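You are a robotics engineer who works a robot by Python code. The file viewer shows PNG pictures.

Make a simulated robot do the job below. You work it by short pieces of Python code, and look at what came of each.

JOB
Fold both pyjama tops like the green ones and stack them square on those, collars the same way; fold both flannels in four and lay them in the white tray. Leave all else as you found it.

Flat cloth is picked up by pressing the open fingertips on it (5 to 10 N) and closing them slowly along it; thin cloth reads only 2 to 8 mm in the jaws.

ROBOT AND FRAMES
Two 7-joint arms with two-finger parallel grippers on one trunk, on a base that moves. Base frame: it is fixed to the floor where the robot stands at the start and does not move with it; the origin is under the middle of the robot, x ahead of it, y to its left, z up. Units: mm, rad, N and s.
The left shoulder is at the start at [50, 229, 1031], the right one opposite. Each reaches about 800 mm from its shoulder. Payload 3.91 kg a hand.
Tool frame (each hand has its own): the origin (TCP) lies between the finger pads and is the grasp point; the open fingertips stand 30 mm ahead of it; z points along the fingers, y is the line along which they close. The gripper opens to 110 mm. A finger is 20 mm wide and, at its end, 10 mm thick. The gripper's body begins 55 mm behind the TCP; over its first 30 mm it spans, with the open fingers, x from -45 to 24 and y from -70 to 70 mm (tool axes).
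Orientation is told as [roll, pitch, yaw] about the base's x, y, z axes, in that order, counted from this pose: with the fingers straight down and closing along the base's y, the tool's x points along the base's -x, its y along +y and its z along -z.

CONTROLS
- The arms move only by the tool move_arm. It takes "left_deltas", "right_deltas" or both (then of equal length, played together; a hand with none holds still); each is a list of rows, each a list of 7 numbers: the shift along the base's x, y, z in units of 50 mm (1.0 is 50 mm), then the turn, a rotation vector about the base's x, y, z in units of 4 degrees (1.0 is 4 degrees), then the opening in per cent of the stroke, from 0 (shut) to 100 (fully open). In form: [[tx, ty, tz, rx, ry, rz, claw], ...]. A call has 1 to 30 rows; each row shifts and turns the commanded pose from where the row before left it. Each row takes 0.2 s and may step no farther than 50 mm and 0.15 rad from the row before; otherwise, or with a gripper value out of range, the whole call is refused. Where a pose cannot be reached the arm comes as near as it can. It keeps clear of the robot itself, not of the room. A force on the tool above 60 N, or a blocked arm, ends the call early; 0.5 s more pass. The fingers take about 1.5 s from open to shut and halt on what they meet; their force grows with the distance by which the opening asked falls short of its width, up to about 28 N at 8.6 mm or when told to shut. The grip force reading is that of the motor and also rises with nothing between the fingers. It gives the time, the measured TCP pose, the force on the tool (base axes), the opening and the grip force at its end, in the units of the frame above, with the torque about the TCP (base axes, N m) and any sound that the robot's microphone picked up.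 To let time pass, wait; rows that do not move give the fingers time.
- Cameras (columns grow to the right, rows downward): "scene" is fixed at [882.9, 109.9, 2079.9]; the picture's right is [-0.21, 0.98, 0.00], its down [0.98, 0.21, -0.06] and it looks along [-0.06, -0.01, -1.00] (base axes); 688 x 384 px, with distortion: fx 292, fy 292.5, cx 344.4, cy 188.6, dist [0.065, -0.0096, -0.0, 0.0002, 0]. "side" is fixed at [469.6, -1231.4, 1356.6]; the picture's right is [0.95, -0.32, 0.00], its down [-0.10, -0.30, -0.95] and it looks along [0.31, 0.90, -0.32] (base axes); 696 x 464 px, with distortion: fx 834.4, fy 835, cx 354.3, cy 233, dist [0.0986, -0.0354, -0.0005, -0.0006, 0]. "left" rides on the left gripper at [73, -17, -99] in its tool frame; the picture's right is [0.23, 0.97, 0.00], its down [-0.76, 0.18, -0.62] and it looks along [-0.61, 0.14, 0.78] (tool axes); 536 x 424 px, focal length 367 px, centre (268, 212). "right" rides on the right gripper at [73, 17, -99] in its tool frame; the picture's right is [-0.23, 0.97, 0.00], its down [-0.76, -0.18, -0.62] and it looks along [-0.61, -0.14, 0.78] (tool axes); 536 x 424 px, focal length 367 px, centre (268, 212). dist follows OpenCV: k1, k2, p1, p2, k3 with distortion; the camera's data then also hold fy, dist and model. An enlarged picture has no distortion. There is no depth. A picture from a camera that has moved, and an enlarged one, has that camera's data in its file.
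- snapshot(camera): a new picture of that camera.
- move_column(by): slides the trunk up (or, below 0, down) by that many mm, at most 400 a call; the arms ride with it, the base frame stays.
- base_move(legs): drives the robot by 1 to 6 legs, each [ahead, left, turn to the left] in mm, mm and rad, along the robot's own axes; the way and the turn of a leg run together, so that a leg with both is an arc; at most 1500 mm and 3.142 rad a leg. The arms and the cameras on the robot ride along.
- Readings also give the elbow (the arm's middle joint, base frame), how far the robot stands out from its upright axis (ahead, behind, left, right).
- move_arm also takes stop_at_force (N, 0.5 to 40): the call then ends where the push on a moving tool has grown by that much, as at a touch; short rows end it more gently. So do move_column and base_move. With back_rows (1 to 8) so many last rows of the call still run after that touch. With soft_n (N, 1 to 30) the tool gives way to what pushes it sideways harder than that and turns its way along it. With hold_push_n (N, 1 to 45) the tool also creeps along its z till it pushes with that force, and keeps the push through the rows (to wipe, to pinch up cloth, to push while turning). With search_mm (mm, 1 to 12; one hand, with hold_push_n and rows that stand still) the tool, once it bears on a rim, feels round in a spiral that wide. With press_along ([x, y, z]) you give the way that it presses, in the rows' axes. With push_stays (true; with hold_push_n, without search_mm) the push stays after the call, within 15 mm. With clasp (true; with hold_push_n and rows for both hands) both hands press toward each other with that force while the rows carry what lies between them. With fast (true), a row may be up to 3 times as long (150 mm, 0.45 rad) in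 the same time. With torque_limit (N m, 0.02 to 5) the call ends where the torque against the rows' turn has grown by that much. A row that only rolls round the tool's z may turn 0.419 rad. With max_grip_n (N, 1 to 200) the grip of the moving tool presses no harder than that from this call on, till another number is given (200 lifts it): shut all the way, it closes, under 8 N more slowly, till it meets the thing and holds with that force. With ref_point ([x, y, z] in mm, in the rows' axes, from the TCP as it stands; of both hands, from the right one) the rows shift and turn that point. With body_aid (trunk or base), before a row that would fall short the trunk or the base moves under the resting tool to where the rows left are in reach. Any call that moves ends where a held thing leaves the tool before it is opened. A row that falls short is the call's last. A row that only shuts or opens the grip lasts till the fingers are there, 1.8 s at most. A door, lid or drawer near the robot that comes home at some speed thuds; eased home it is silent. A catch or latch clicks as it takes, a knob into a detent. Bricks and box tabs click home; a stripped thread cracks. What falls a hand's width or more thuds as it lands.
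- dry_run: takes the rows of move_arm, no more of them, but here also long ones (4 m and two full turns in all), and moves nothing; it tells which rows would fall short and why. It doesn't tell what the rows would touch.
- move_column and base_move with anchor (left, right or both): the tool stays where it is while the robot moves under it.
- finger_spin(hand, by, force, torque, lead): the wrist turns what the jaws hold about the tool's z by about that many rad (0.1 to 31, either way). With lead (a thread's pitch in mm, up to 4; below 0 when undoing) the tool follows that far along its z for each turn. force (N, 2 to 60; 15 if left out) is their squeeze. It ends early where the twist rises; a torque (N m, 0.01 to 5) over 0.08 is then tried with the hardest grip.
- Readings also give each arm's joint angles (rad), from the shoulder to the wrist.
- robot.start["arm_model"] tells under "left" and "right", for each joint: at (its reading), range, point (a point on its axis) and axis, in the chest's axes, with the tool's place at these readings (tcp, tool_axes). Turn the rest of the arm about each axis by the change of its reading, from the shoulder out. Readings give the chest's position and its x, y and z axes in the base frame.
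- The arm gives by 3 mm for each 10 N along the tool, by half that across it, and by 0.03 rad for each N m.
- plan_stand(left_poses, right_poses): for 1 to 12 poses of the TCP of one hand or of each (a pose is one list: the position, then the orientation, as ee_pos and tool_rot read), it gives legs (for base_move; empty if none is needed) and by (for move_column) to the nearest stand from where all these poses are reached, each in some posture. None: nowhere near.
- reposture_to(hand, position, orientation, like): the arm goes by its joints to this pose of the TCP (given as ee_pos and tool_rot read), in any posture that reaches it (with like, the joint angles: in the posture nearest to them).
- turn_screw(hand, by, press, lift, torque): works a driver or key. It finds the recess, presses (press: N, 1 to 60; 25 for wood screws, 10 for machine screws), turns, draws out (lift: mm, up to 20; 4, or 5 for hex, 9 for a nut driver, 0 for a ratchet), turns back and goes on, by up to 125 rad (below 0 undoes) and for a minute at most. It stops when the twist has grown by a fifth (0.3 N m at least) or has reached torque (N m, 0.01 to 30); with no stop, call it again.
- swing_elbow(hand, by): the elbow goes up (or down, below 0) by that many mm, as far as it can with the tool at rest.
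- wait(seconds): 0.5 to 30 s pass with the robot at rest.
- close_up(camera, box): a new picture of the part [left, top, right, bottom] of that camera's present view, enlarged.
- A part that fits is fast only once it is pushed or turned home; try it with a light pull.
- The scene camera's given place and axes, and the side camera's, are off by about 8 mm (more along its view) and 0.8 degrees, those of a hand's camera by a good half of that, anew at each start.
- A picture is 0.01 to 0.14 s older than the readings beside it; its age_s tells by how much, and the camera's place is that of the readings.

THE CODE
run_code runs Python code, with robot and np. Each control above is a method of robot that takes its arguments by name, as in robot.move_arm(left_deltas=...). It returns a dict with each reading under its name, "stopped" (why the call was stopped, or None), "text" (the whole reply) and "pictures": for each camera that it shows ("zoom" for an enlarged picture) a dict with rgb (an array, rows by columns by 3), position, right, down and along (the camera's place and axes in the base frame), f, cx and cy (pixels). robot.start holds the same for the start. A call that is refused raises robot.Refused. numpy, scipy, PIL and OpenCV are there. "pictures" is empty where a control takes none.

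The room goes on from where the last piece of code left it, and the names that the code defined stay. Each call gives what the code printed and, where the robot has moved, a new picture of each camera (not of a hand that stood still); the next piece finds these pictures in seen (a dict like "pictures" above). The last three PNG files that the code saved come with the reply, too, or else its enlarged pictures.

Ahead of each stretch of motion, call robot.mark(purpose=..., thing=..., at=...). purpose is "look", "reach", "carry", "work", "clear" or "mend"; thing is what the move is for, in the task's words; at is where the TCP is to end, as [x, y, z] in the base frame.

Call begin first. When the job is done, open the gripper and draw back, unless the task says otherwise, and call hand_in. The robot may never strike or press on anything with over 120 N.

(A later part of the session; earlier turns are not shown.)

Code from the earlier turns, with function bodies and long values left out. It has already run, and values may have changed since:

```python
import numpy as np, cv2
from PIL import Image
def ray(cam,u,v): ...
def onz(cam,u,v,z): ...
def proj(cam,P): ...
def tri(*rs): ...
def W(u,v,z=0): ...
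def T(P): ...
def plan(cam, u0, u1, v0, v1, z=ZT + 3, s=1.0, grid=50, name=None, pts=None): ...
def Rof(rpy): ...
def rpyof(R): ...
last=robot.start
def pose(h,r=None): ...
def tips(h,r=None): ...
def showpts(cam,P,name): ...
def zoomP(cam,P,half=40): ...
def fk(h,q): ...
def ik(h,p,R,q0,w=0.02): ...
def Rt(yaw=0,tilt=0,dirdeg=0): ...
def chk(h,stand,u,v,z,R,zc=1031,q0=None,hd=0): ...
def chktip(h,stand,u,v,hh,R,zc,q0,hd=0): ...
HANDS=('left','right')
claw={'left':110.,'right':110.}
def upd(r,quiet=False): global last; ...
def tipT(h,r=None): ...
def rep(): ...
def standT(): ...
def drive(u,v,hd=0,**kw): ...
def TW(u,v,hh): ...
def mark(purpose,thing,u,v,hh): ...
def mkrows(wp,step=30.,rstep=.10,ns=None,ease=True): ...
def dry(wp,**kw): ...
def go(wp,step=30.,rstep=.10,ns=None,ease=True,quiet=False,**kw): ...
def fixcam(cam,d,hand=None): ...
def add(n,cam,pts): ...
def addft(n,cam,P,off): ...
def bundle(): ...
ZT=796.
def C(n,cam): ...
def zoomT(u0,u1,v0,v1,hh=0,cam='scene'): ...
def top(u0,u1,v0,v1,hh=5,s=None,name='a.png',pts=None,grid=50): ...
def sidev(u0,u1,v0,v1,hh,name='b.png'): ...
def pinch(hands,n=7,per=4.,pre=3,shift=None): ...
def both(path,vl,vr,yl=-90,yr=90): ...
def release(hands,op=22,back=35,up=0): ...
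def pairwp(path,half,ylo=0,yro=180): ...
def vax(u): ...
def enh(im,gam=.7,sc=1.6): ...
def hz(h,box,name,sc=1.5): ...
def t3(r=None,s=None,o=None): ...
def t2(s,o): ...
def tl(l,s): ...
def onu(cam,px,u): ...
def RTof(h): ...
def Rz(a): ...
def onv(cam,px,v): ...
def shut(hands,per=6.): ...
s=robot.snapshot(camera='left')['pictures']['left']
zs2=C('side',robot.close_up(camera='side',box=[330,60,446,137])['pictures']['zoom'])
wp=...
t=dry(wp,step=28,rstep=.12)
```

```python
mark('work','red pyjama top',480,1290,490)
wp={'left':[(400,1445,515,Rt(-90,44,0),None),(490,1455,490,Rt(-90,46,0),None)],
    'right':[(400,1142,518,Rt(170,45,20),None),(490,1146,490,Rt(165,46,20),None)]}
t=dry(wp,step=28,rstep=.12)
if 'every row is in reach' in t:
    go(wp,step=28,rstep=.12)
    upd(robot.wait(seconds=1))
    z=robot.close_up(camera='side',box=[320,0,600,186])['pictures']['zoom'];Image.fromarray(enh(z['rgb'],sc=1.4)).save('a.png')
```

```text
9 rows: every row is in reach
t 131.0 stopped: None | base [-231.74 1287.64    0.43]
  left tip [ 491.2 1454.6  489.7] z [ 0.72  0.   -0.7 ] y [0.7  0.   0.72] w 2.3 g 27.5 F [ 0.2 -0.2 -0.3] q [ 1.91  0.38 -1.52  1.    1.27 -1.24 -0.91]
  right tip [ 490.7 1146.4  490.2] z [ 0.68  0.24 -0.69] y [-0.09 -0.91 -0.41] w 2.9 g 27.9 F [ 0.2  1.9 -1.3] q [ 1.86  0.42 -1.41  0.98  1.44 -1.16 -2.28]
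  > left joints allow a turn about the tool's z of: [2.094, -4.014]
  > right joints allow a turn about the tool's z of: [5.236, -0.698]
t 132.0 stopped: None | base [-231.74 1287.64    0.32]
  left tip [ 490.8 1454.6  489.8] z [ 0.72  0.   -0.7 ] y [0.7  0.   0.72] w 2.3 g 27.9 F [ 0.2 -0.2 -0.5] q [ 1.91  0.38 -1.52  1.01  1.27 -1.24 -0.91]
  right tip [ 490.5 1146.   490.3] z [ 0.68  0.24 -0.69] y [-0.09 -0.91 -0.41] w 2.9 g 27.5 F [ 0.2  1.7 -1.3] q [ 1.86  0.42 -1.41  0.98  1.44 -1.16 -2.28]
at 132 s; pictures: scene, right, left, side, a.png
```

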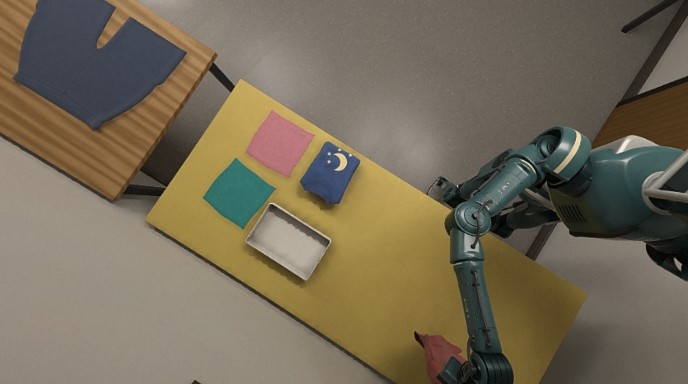

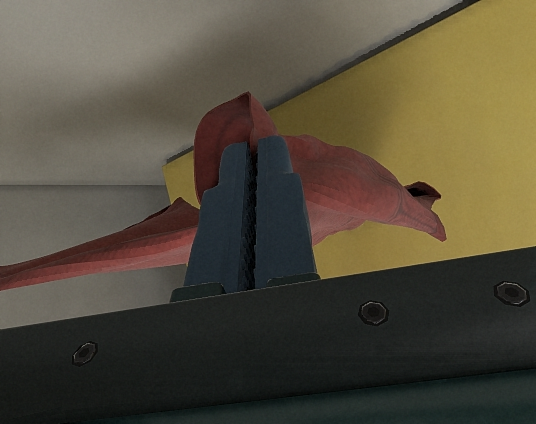

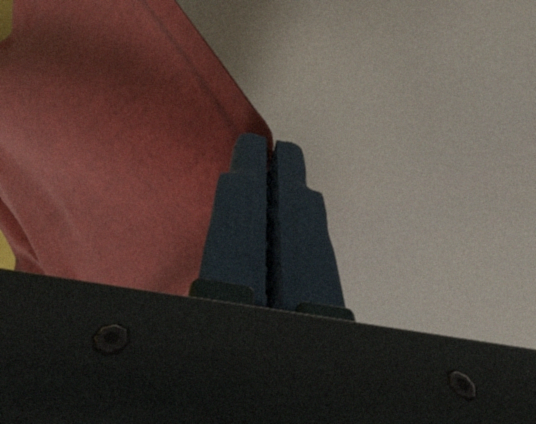

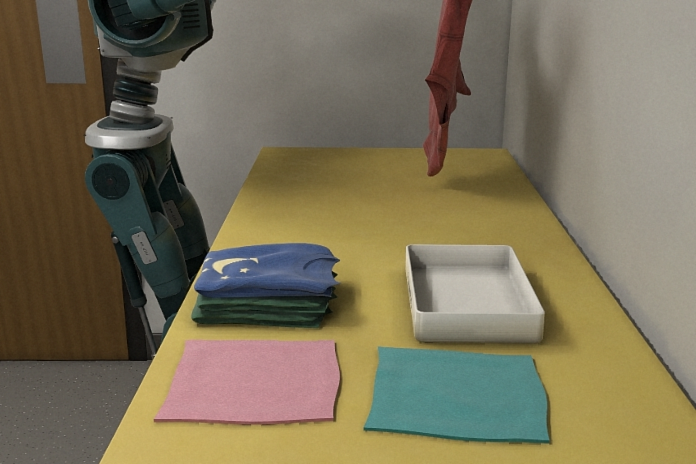

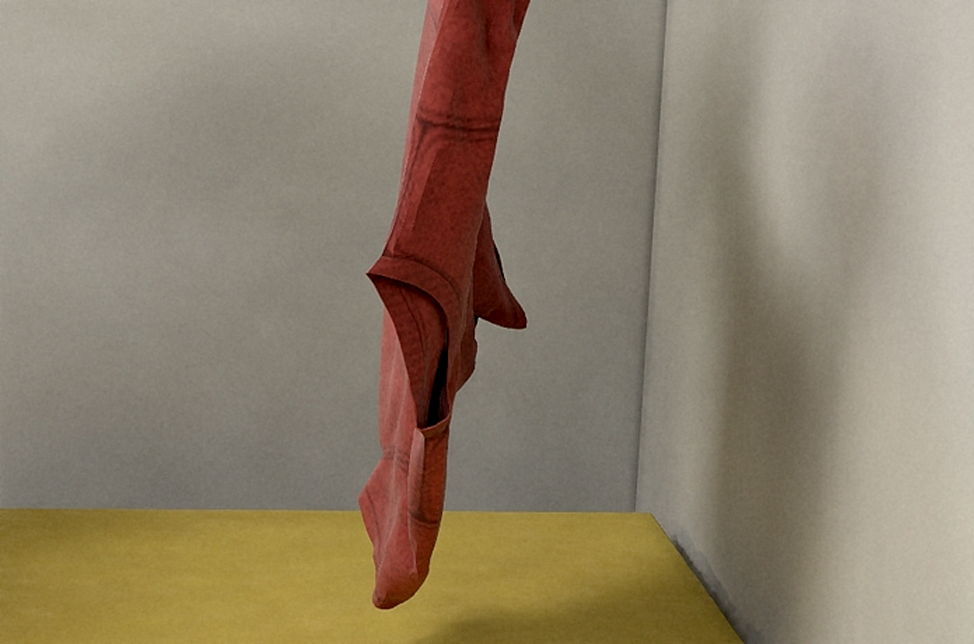

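```python
mark('work','red pyjama top',55,1290,20)
path=[(535,478,46),(505,440,46),(300,243,42),(130,80,32),(55,18,22)]
wp={'left':[(u,1456-(535-u)*.03,hh,Rt(-90,t,0),None) for u,hh,t in path],
    'right':[(u,1140-(535-u)*.03,hh,Rt(165,t,20),None) for u,hh,t in path]}
t=dry(wp,step=28,rstep=.12)
if 'every row is in reach' in t:
    go(wp,step=28,rstep=.12)
    top(-20,620,950,1550,name='a.png')
    z=robot.close_up(camera='side',box=[250,130,490,230])['pictures']['zoom'];Image.fromarray(enh(z['rgb'],sc=1.5)).save('b.png')
```

```text
27 rows: every row is in reach
t 138.0 stopped: None | base [-231.74 1287.64    0.32]
  left tip [  54.8 1441.5   18. ] z [ 0.38  0.   -0.93] y [0.93 0.   0.38] w 2.3 g 28.3 F [0.5 0.1 0.1] q [ 1.06  0.77 -2.07  2.32  0.3  -1.38  0.3 ]
  right tip [  54.9 1126.6   17.4] z [ 0.35  0.13 -0.93] y [-0.22 -0.95 -0.22] w 2.9 g 27.9 F [ 0.5  0.8 -0.6] q [ 0.94  0.96 -1.94  2.33  0.26 -1.17 -1.13]
  > left joints allow a turn about the tool's z of: [3.665, -4.014]
  > right joints allow a turn about the tool's z of: [5.76, -2.269]
at 138 s; pictures: scene, right, left, side, a.png, b.png
```

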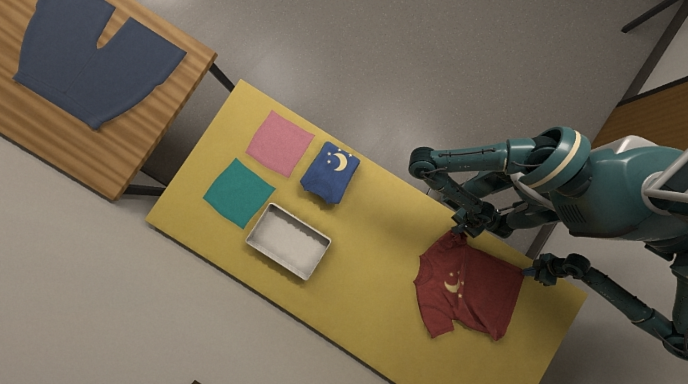

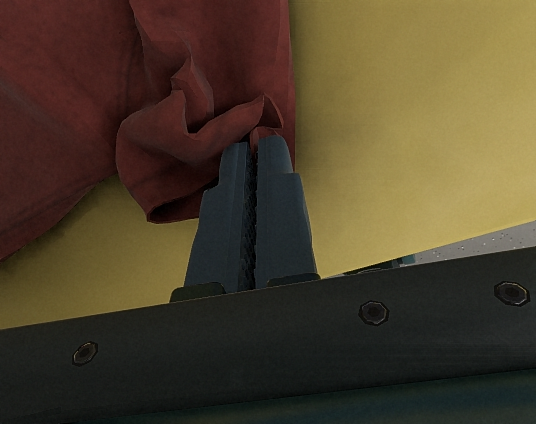

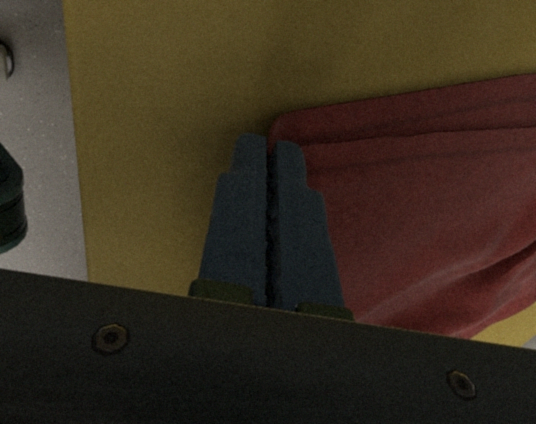

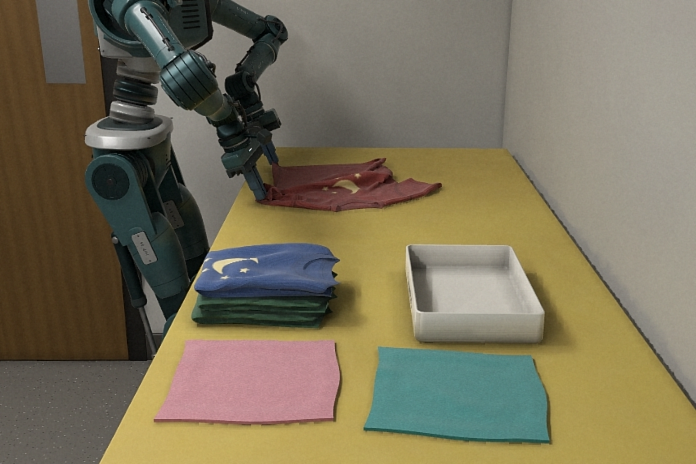

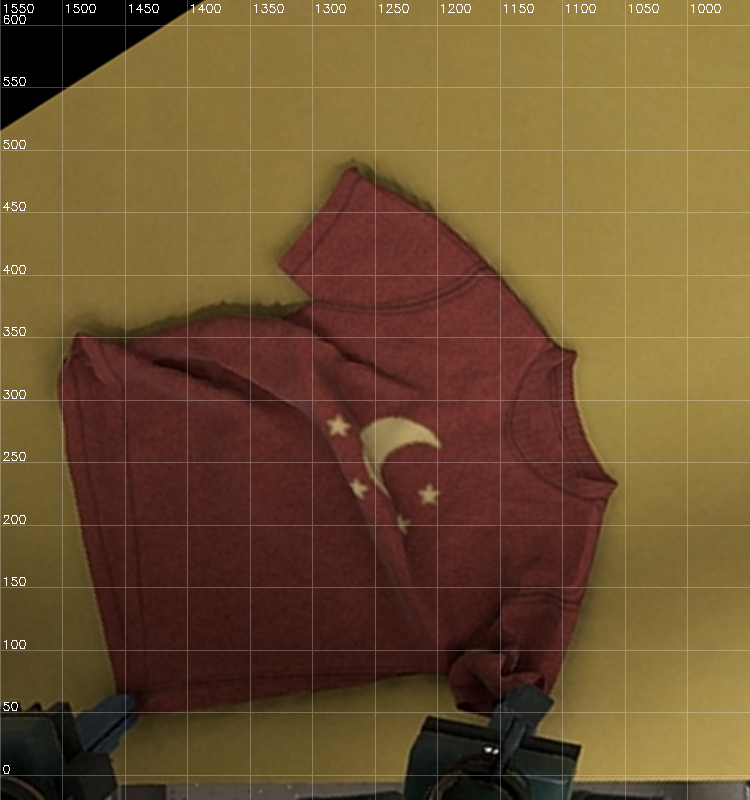

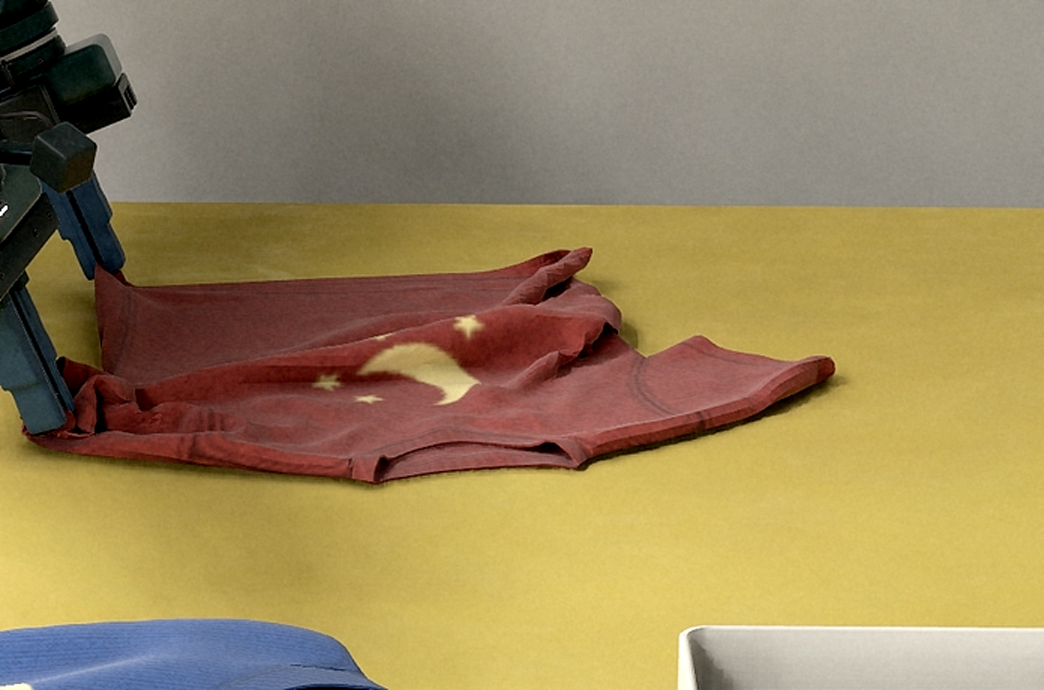

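```python
mark('clear','red pyjama top',70,1280,110)
r=robot.move_arm(left_deltas=[[0,0,0,0,0,0,24/1.1]],right_deltas=[[0,0,0,0,0,0,24/1.1]]);claw['left']=claw['right']=24.;upd(r,True)
wp={'left':[(45,1448,50,Rt(-90,18),28),(70,1460,120,Rt(-60,8),40)],'right':[(47,1122,50,Rt(160,18,20),28),(60,1085,120,Rt(125,8,20),40)]}
t=dry(wp,step=25,rstep=.14)
if 'every row is in reach' in t: go(wp,step=25,rstep=.14)
zt=top(-20,540,1000,1560,name='a.png',s=1.6)
qL=np.array([1.5,.3,-1.6,1.3,1.5,-1.5,1.]);qR=np.array([1.5,.5,-1.6,1.8,1.5,-1.5,1.2])
def trial(st,zc,seq):
    for h,q in (('left',qL),('right',qR)):
        for (u,v,hh,R) in seq[h]:
            q,e,a,el=chktip(h,st,u,v,hh,R,zc,q);print(h,u,v,hh,q,round(e),round(a,2),el.round())
seq={'left':[(382,1179,0,Rt(17)),(360,1280,250,Rt(17,20,20)),(325,1400,450,Rt(15,40,20)),(360,1170,230,Rt(15,35,-25)),(400,950,15,Rt(15,42,-40))],
     'right':[(145,1112,0,Rt(17)),(123,1215,250,Rt(17,20,60)),(88,1335,450,Rt(15,45,65)),(123,1105,230,Rt(15,25,40)),(163,885,15,Rt(15,15,30))]}
for zc in (1130,1200): print(zc);trial((-200,1120),zc,seq)
```

```text
7 rows: every row is in reach
t 140.7 stopped: None | base [-231.74 1287.64    0.43]
  left tip [  70.3 1460.   120.8] z [ 0.14 -0.01 -0.99] y [0.86 0.5  0.11] w 38.6 g 0.1 F [0.2 0.2 0.2] q [ 1.27  0.94 -1.73  2.42  1.01 -1.43  0.48]
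  right tip [  60.3 1084.7  121.2] z [ 0.13  0.05 -0.99] y [-0.81 -0.57 -0.13] w 38.8 g 0.0 F [-0.5  0.3 -0.4] q [ 1.16  1.13 -1.64  2.48  1.   -1.37 -0.78]
  > left joints allow a turn about the tool's z of: [3.84, -2.618]
  > right joints allow a turn about the tool's z of: [3.84, -2.269]
1130
left 382 1179 0 [ 1.38  0.12 -1.62  0.87  1.47 -1.39  1.06] 0 0.0 [354. 248. -59.]
left 360 1280 250 [ 1.76  0.55 -1.45  1.54  1.38 -1.71  1.26] 0 0.0 [320. 373.  54.]
left 325 1400 450 [ 2.08  0.79 -1.32  1.64  1.31 -1.88  0.98] 0 0.0 [249. 437. 117.]
left 360 1170 230 [ 1.58  0.54 -1.34  1.75  1.19 -1.36  1.48] 0 0.0 [327. 370.   6.]
left 400 950 15 [ 1.2  -0.09 -1.52  1.    0.83 -0.79  1.54] 0 0.0 [ 336.  181. -110.]
right 145 1112 0 [ 1.36  0.31 -1.73  1.91  1.3  -1.43  1.34] 0 0.0 [ 344. -305.  -66.]
right 123 1215 250 [ 1.73  0.14 -1.29  1.97  1.58 -1.55  1.56] 0 0.0 [ 355. -254.   54.]
right 88 1335 450 [ 2.03 -0.1  -1.02  1.66  1.54 -1.42  1.66] 0 0.0 [ 320. -181.  146.]
right 123 1105 230 [ 1.74  0.51 -1.32  2.35  1.51 -1.53  1.61] 0 0.0 [ 325. -363.   52.]
right 163 885 15 [ 1.34  1.23 -1.74  2.3   1.09 -1.12  0.9 ] 0 0.0 [ 167. -515.  -31.]
1200
left 382 1179 0 [ 1.27  0.04 -1.65  0.68  1.44 -1.28  0.97] 0 0.0 [346. 222. -95.]
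left 360 1280 250 [ 1.6   0.57 -1.45  1.61  1.26 -1.64  1.3 ] 0 0.0 [321. 380.  11.]
left 325 1400 450 [ 1.92  0.88 -1.3   1.83  1.24 -1.82  1.07] 0 0.0 [247. 456.  78.]
left 360 1170 230 [ 1.42  0.55 -1.36  1.78  1.04 -1.28  1.5 ] 0 0.0 [322. 374. -37.]
left 400 950 15 [ 1.07 -0.17 -1.52  0.79  0.78 -0.64  1.46] 0 0.0 [ 316.  158. -144.]
right 145 1112 0 [ 1.23  0.29 -1.81  1.79  1.17 -1.33  1.3 ] 0 0.0 [ 334. -298. -104.]
right 123 1215 250 [ 1.58  0.16 -1.4   2.04  1.4  -1.49  1.58] 0 0.0 [ 359. -258.    5.]
right 88 1335 450 [ 1.85 -0.1  -1.09  1.83  1.36 -1.41  1.75] 0 0.0 [ 342. -180.   94.]
right 123 1105 230 [ 1.58  0.52 -1.47  2.41  1.25 -1.47  1.65] 0 0.0 [ 329. -364.    5.]
right 163 885 15 [ 1.25  1.15 -1.88  2.17  0.91 -0.96  0.97] 0 0.0 [ 185. -504.  -51.]
at 141 s; pictures: scene, right, left, side, a.png
```

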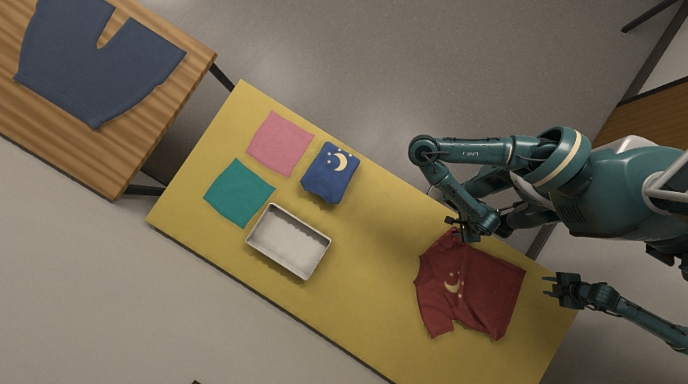

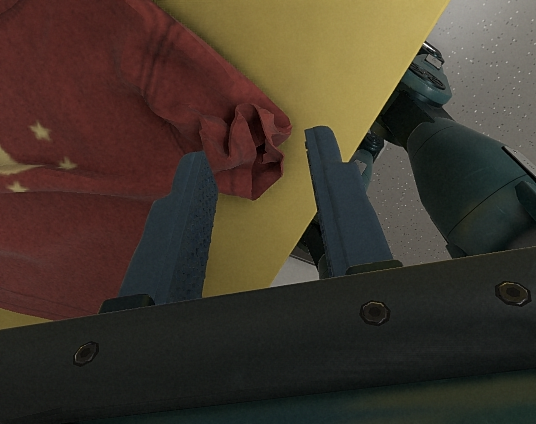

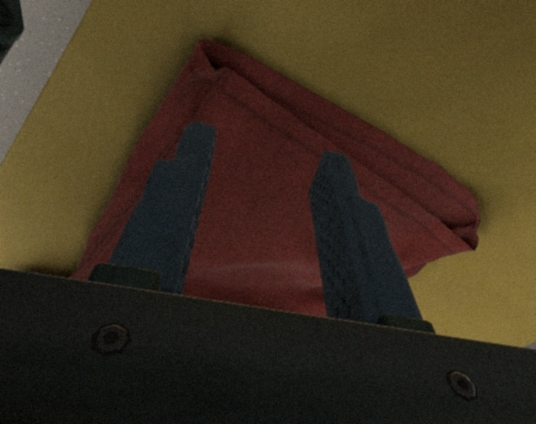

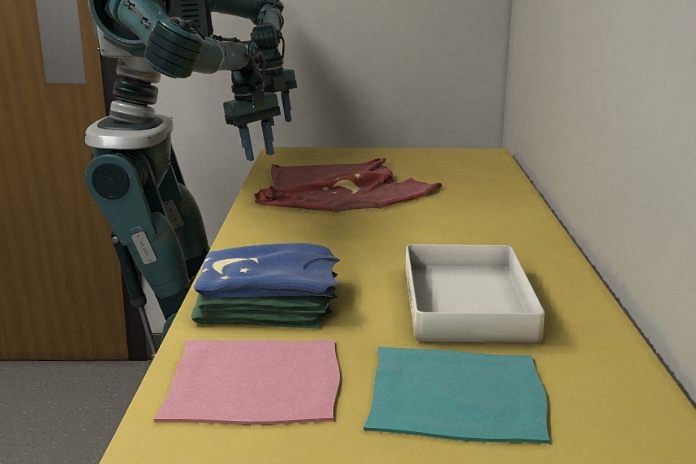

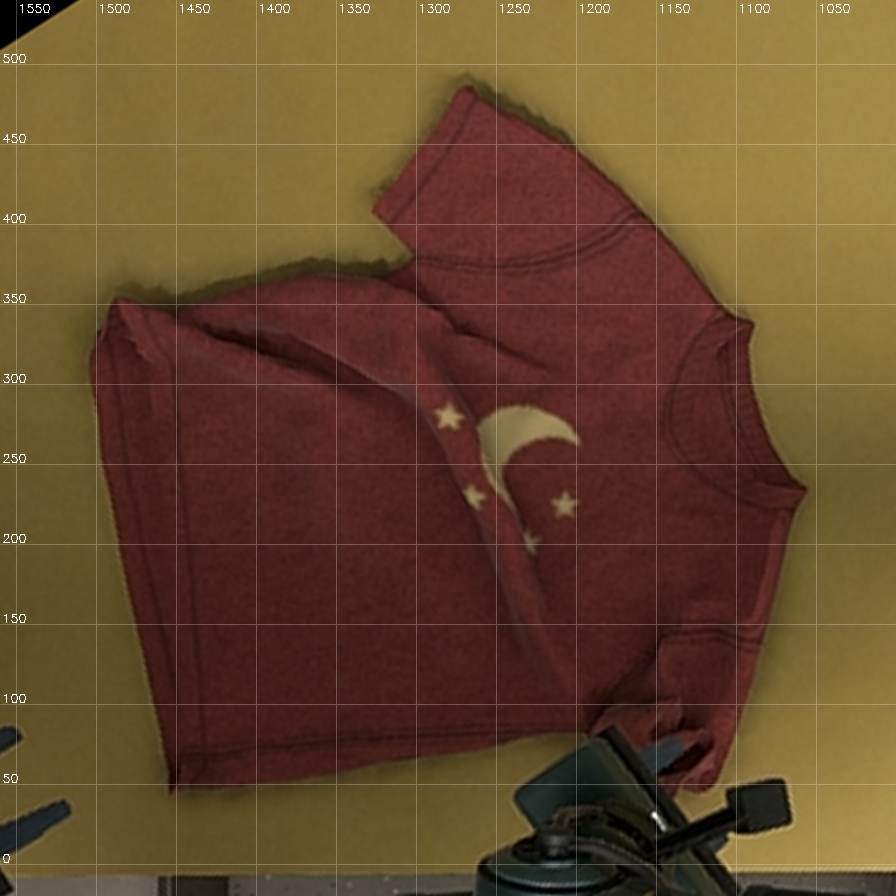

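```python
mark('reach','red pyjama top',265,1145,0)
drive(-200,1120)
wp={'left':[(250,1250,140,Rt(-20,3),42),(382,1180,150,Rt(17),44)],'right':[(120,1030,140,Rt(70,3),42),(155,1108,150,Rt(17),44)]}
t=dry(wp,step=42,rstep=.14)
if 'every row is in reach' in t:
    go(wp,step=42,rstep=.14,quiet=True)
    upd(robot.move_column(by=-105))
```

```text
t 142.8 stopped: None | base [-200.27 1115.36   -0.31]
  left tip [ 102.3 1289.   120.5] z [ 0.14 -0.01 -0.99] y [0.86 0.49 0.11] w 38.6 g 0.1 F [ 0.1  0.1 -0.1] q [ 1.27  0.94 -1.73  2.42  1.01 -1.43  0.48]
  right tip [ 89.5 914.4 120.7] z [ 0.13  0.05 -0.99] y [-0.81 -0.57 -0.13] w 38.8 g 0.1 F [-0.   0.1 -0.4] q [ 1.16  1.13 -1.64  2.48  1.   -1.37 -0.78]
15 rows: every row is in reach
t 148.1 stopped: None | base [-200.23 1114.95   -0.31]
  left tip [ 382. 1179.   46.] z [-0. -0. -1.] y [-0.29  0.96 -0.  ] w 44.5 g 0.0 F [0.  0.2 0.1] q [ 1.38  0.16 -1.47  0.95  1.38 -1.52  1.08]
  right tip [ 154.8 1106.6   45.8] z [ 0.  0. -1.] y [-0.29  0.96  0.  ] w 41.8 g 0.0 F [-0.3 -0.2 -0.2] q [ 1.16  0.32 -1.41  1.92  1.22 -1.73  1.24]
at 148 s; pictures: scene, right, left, side
```

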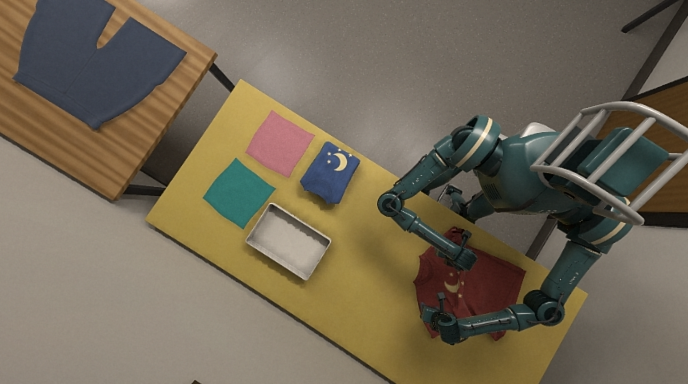

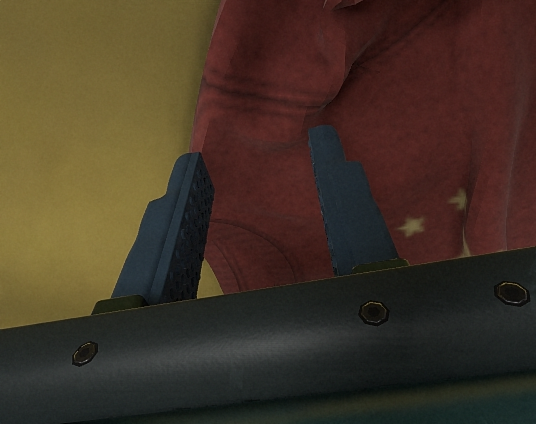

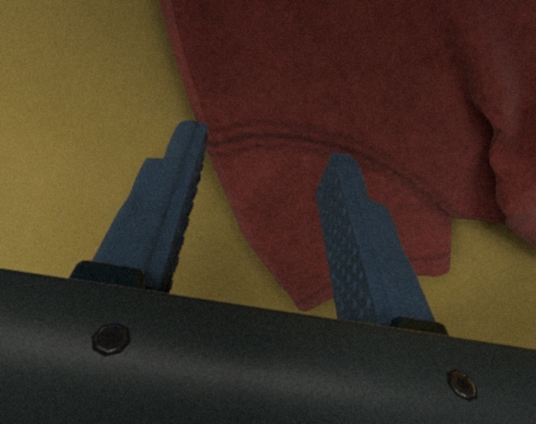

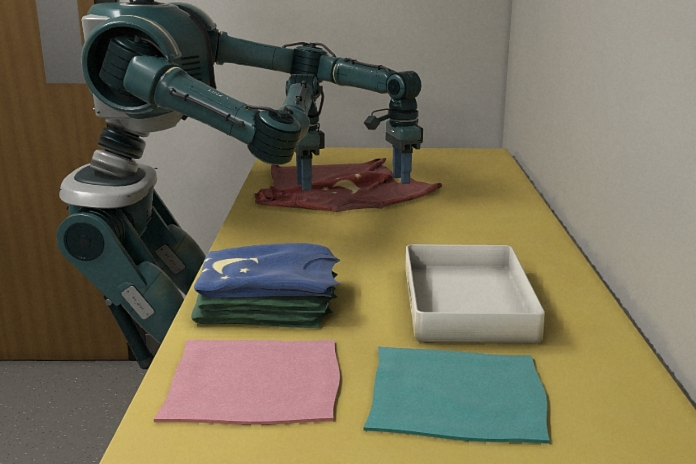

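```python
cr=C('right',seen['right']);cl=C('left',seen['left'])
eA=[T(onz(cr,*p,ZT+6)) for p in ((200,87),(191,140))];eB=[T(onz(cl,*p,ZT+6)) for p in ((208,142),(186,82))]
print(eA,eB,last['right_elbow'])
ax=np.array([-np.sin(np.radians(17)),np.cos(np.radians(17))])
def inset(e,d_along,d_in):
    t=(e[1]-e[0])[:2];t/=np.linalg.norm(t);return e[0][:2]+t*d_along+ax*d_in
gA=inset(eA,24,35);gB=inset(eB,22,35);print(gA,gB)
go({'left':[(*gB,7,None,44)],'right':[(*gA,7,None,44)]},step=15,quiet=True)
pinch(HANDS,per=5.5,pre=2)
```

```text
[array([ 145.2, 1076.8,  802. ]), array([ 173.6, 1071. ,  802. ])] [array([ 406.32, 1161.01,  802.  ]), array([ 384.6 , 1140.24,  802.  ])] [825.9, 263.0, 1022.1]
[ 158.49 1105.47] [ 380.19 1179.28]
t 158.3 stopped: None | base [-200.23 1114.95   -0.31]
  left tip [ 380.1 1178.4    6.1] z [ 0. -0. -1.] y [-0.29  0.96 -0.  ] w 4.9 g 4.2 F [-0.3  0.8  7.3] q [ 1.31  0.14 -1.48  0.9   1.34 -1.45  1.05]
  right tip [ 158.4 1106.1    4.5] z [ 0.01  0.   -1.  ] y [-0.3   0.96  0.  ] w 5.1 g 5.0 F [ 1.2 -0.1  5.7] q [ 1.1   0.32 -1.46  1.87  1.12 -1.65  1.2 ]
  > left joints allow a turn about the tool's z of: [4.014, -1.92]
  > right joints allow a turn about the tool's z of: [2.094, -4.189]
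at 158 s; pictures: scene, right, left, side
```

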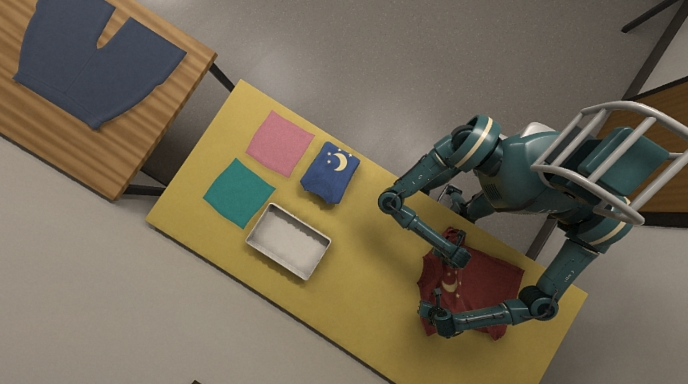

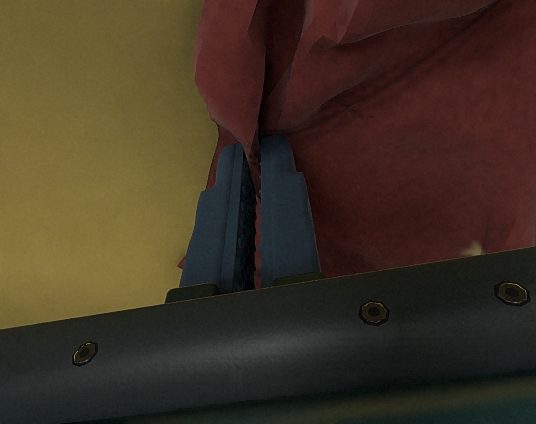

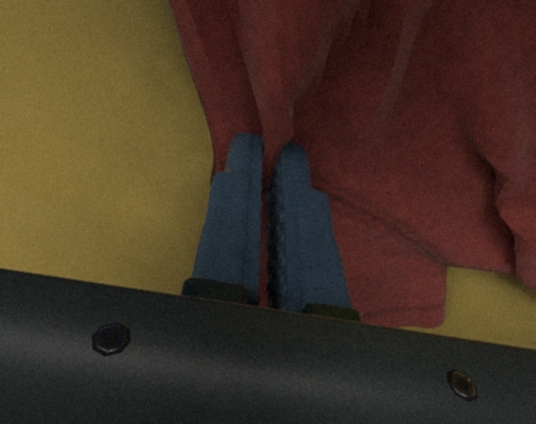

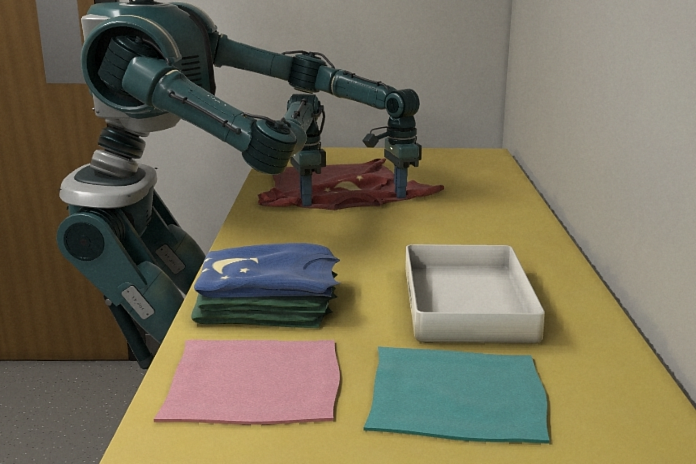

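```python
def shwp(path,half=118.5):
    wp={'left':[],'right':[]}
    for (u,v,hh,phi,(tl_,dl),(tr_,dr)) in path:
        d=np.array([np.cos(np.radians(phi)),np.sin(np.radians(phi))])*half
        wp['left'].append((u+d[0],v+d[1],hh,Rt(phi,tl_,dl),None));wp['right'].append((u-d[0],v-d[1],hh,Rt(phi,tr_,dr),None))
    return wp
mark('work','red pyjama top',240,1350,405)
wp=shwp([(266,1160,60,18,(3,30),(3,60)),(260,1205,150,16,(12,30),(12,70)),(250,1285,290,13,(24,30),(28,70)),(240,1345,405,10,(34,30),(40,70))])
t=dry(wp,step=32)
if 'every row is in reach' in t:
    go(wp,step=32)
    upd(robot.wait(seconds=1),True)
    z=robot.close_up(camera='side',box=[210,0,490,186])['pictures']['zoom'];Image.fromarray(enh(z['rgb'],sc=1.5)).save('a.png')
    z=robot.close_up(camera='scene',box=[420,240,678,384])['pictures']['zoom'];Image.fromarray(enh(z['rgb'],sc=1.4)).save('b.png')
```

```text
16 rows: every row is in reach
t 162.1 stopped: None | base [-200.23 1114.95   -0.31]
  left tip [ 356.5 1366.6  401.4] z [ 0.48  0.28 -0.83] y [-0.23  0.96  0.19] w 3.2 g 28.2 F [-1.  -0.2 -0.3] q [ 2.06  0.66 -1.49  1.52  1.35 -1.85  0.93]
  right tip [ 123.3 1323.8  401.7] z [ 0.22  0.6  -0.77] y [-0.24  0.8   0.56] w 4.8 g 4.1 F [ 1.8  0.9 -1.4] q [ 1.7  -0.18 -0.91  1.66  1.35 -1.62  1.63]
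  > left joints allow a turn about the tool's z of: [3.84, -2.094]
  > right joints allow a turn about the tool's z of: [1.396, -4.538]
at 164 s; pictures: scene, right, left, side, a.png, b.png
```

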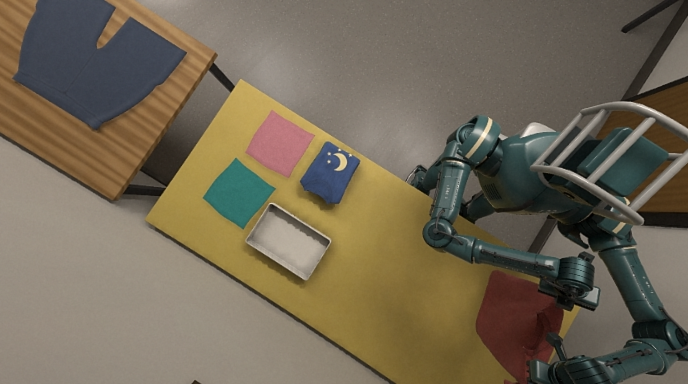

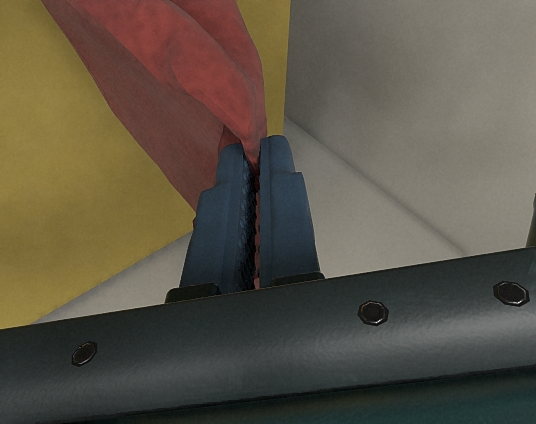

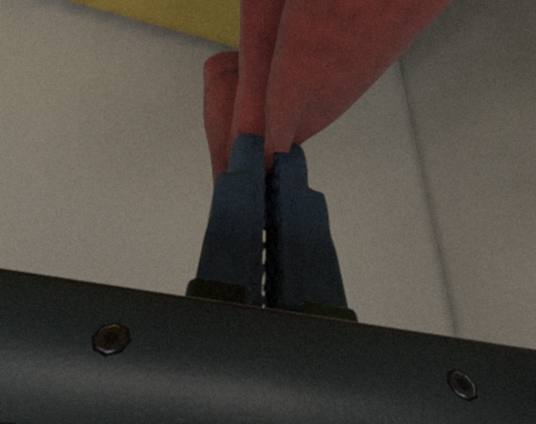

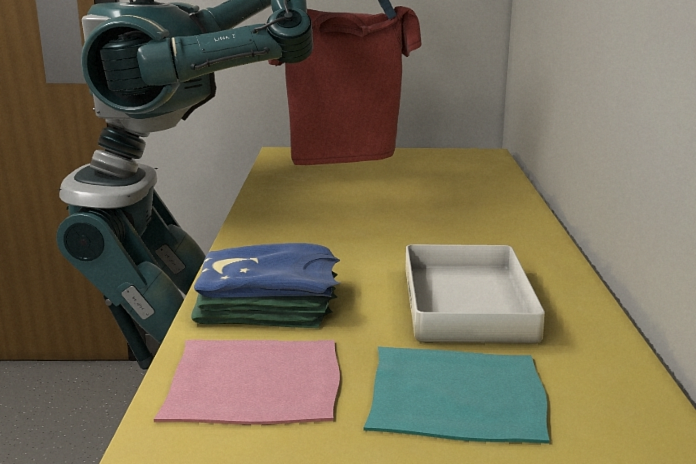

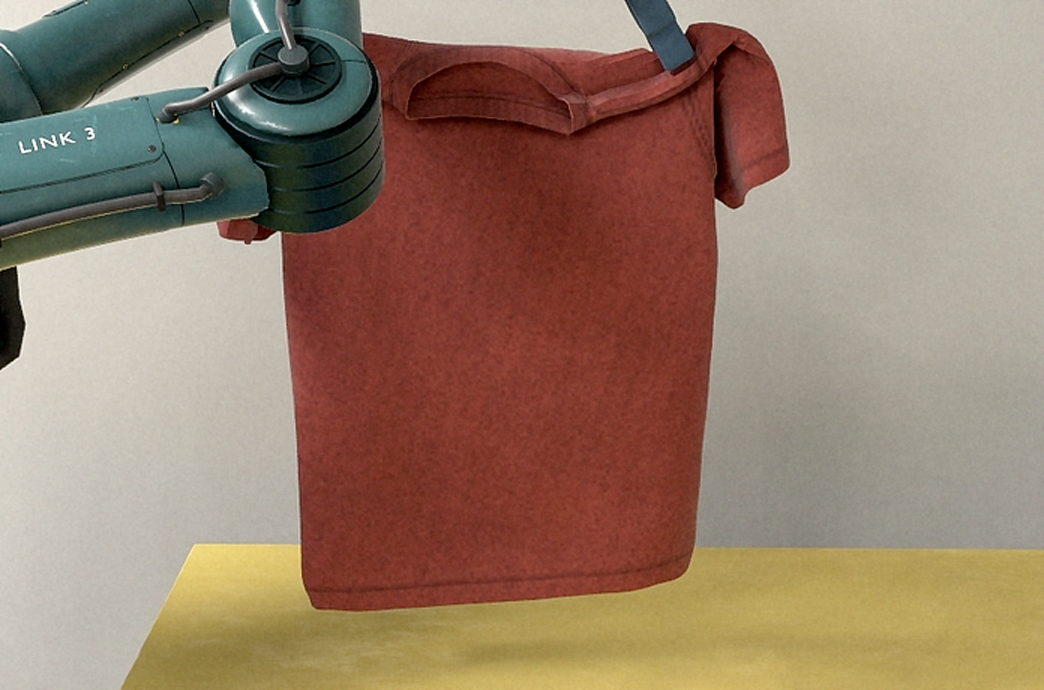

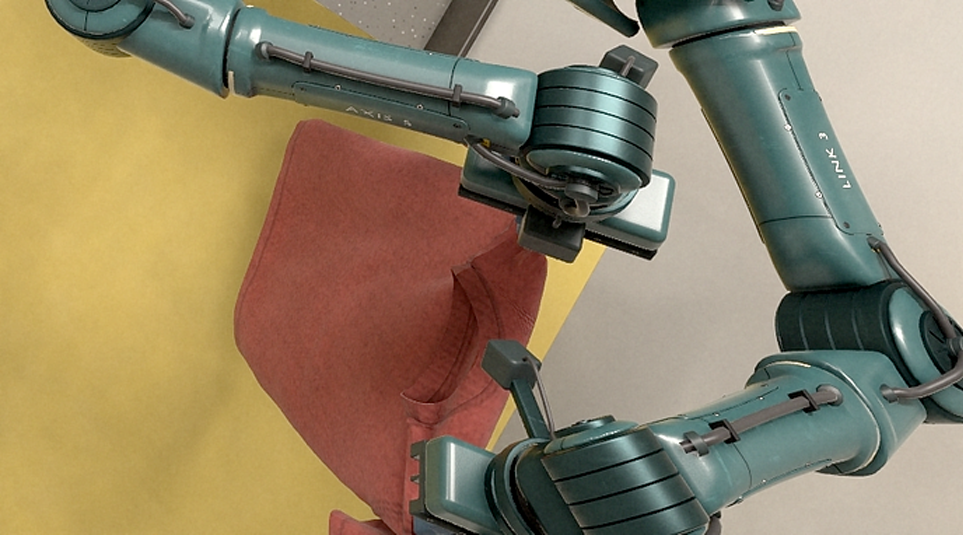

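```python
mark('work','red pyjama top',245,1010,60)
wp=shwp([(240,1335,368,9,(32,28),(36,70)),(240,1300,330,8,(29,20),(30,65)),(243,1165,205,7,(18,-20),(12,30)),(246,1010,62,6,(24,-68),(14,-80))],half=117.5)
t=dry(wp,step=28)
if 'every row is in reach' in t:
    go(wp,step=28)
    top(-20,540,880,1440,name='a.png',s=1.4)
    z=robot.close_up(camera='side',box=[240,130,470,260])['pictures']['zoom'];Image.fromarray(enh(z['rgb'],sc=1.5)).save('b.png')
```

```text
19 rows: every row is in reach
t 168.0 stopped: None | base [-200.23 1114.95   -0.31]
  left tip [ 362.8 1022.4   61.8] z [ 0.16 -0.38 -0.91] y [-0.08  0.92 -0.39] w 3.2 g 27.6 F [ 0.   0.5 -0.1] q [ 1.36  0.08 -1.49  1.11  1.43 -1.12  1.11]
  right tip [128.9 997.8  62.4] z [ 0.04 -0.24 -0.97] y [-0.1   0.97 -0.24] w 4.8 g 3.5 F [-0.1  0.3 -0.3] q [ 1.44  0.52 -1.68  2.17  1.36 -1.73  1.55]
  > left joints allow a turn about the tool's z of: [4.014, -1.92]
  > right joints allow a turn about the tool's z of: [1.396, -4.538]
at 168 s; pictures: scene, right, left, side, a.png, b.png
```

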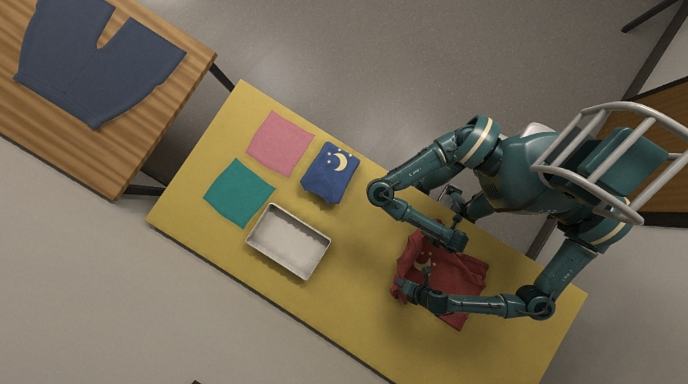

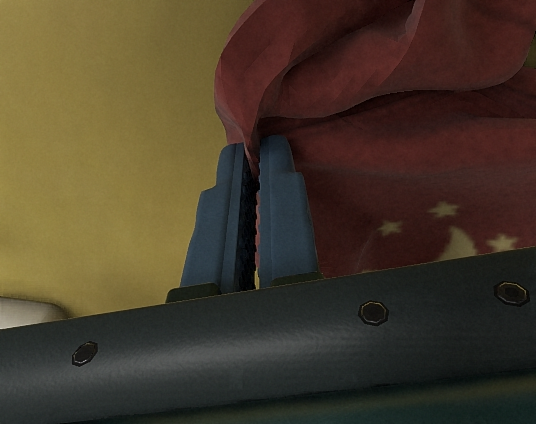

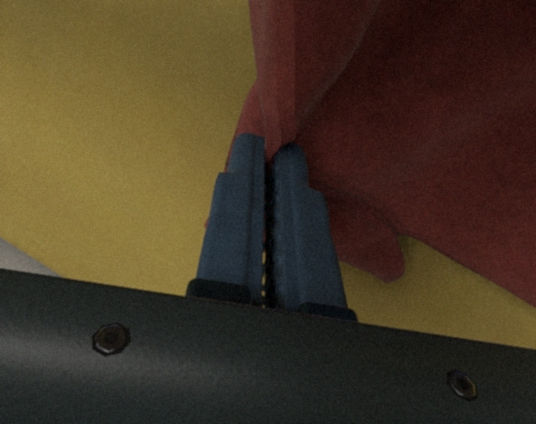

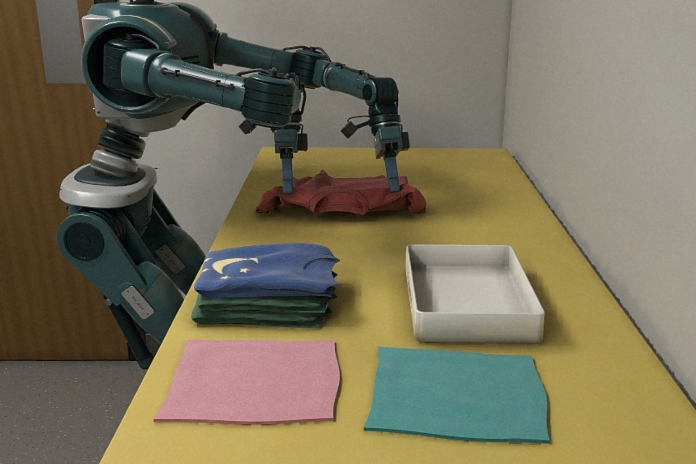

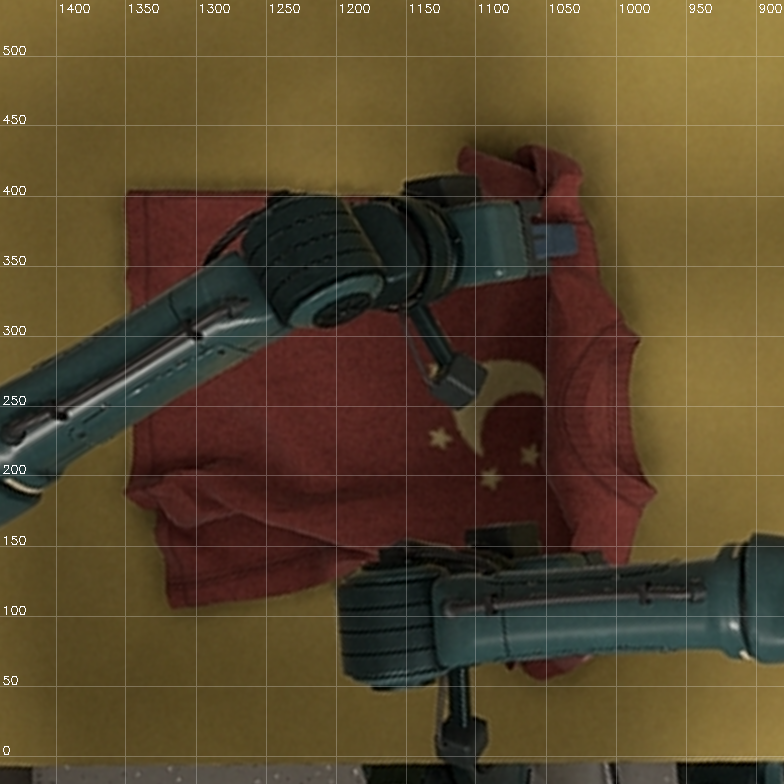

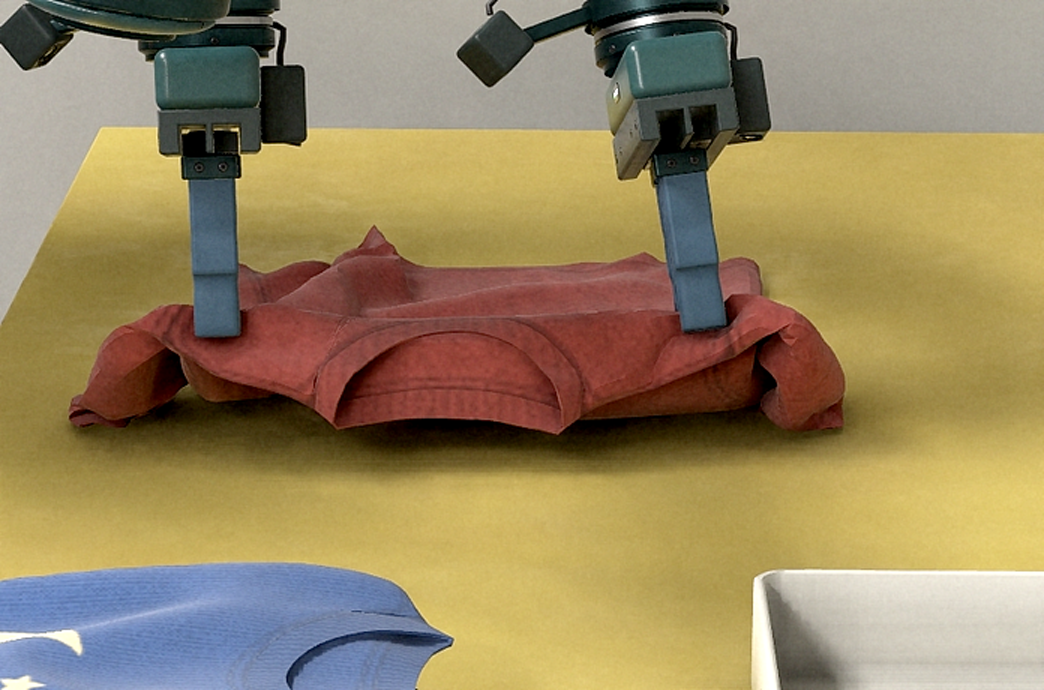

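```python
wp=shwp([(247,992,30,6,(20,-66),(10,-80)),(249,968,11,6,(17,-60),(6,-80)),(250,945,9,6,(17,-60),(4,-80))],half=117.5)
t=dry(wp,step=16)
if 'every row is in reach' in t:
    go(wp,step=16,quiet=True)
    mark('clear','red pyjama top',200,1150,120)
    r=robot.move_arm(left_deltas=[[0,0,0,0,0,0,34/1.1]],right_deltas=[[0,0,0,0,0,0,34/1.1]]);claw['left']=claw['right']=34.;upd(r,True)
    wp={'left':[(360,968,50,Rt(6,15,-60),38),(270,1200,120,Rt(-45,5,-60),46),(180,1390,130,Rt(-84),50)],'right':[(133,935,50,Rt(6,3,-80),38),(140,890,100,Rt(50),46),(150,860,120,Rt(96),50)]}
    t=dry(wp,step=45,rstep=.14)
    if 'every row is in reach' in t: go(wp,step=45,rstep=.14)
    zt=top(-20,540,840,1400,name='a.png',s=1.6)
    z=robot.close_up(camera='side',box=[240,130,470,260])['pictures']['zoom'];Image.fromarray(enh(z['rgb'],sc=1.5)).save('b.png')
```

```text
7 rows: every row is in reach
15 rows: every row is in reach
t 174.3 stopped: None | base [-200.23 1114.95   -0.31]
  left tip [ 180.4 1390.9  125.6] z [ 0.01 -0.   -1.  ] y [0.99 0.11 0.  ] w 48.5 g 0.0 F [ 0.3 -0.1  0. ] q [ 1.56  1.18 -1.54  2.13  1.57 -1.59 -0.51]
  right tip [150.7 860.1 119.5] z [-0. -0. -1.] y [-0.99 -0.1   0.  ] w 50.7 g 0.0 F [ 0.3  0.1 -0.1] q [ 1.57  1.18 -1.57  2.24  1.57 -1.57 -0.62]
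  > left joints allow a turn about the tool's z of: [2.443, -3.491]
  > right joints allow a turn about the tool's z of: [3.491, -2.269]
at 174 s; pictures: scene, right, left, side, a.png, b.png
```

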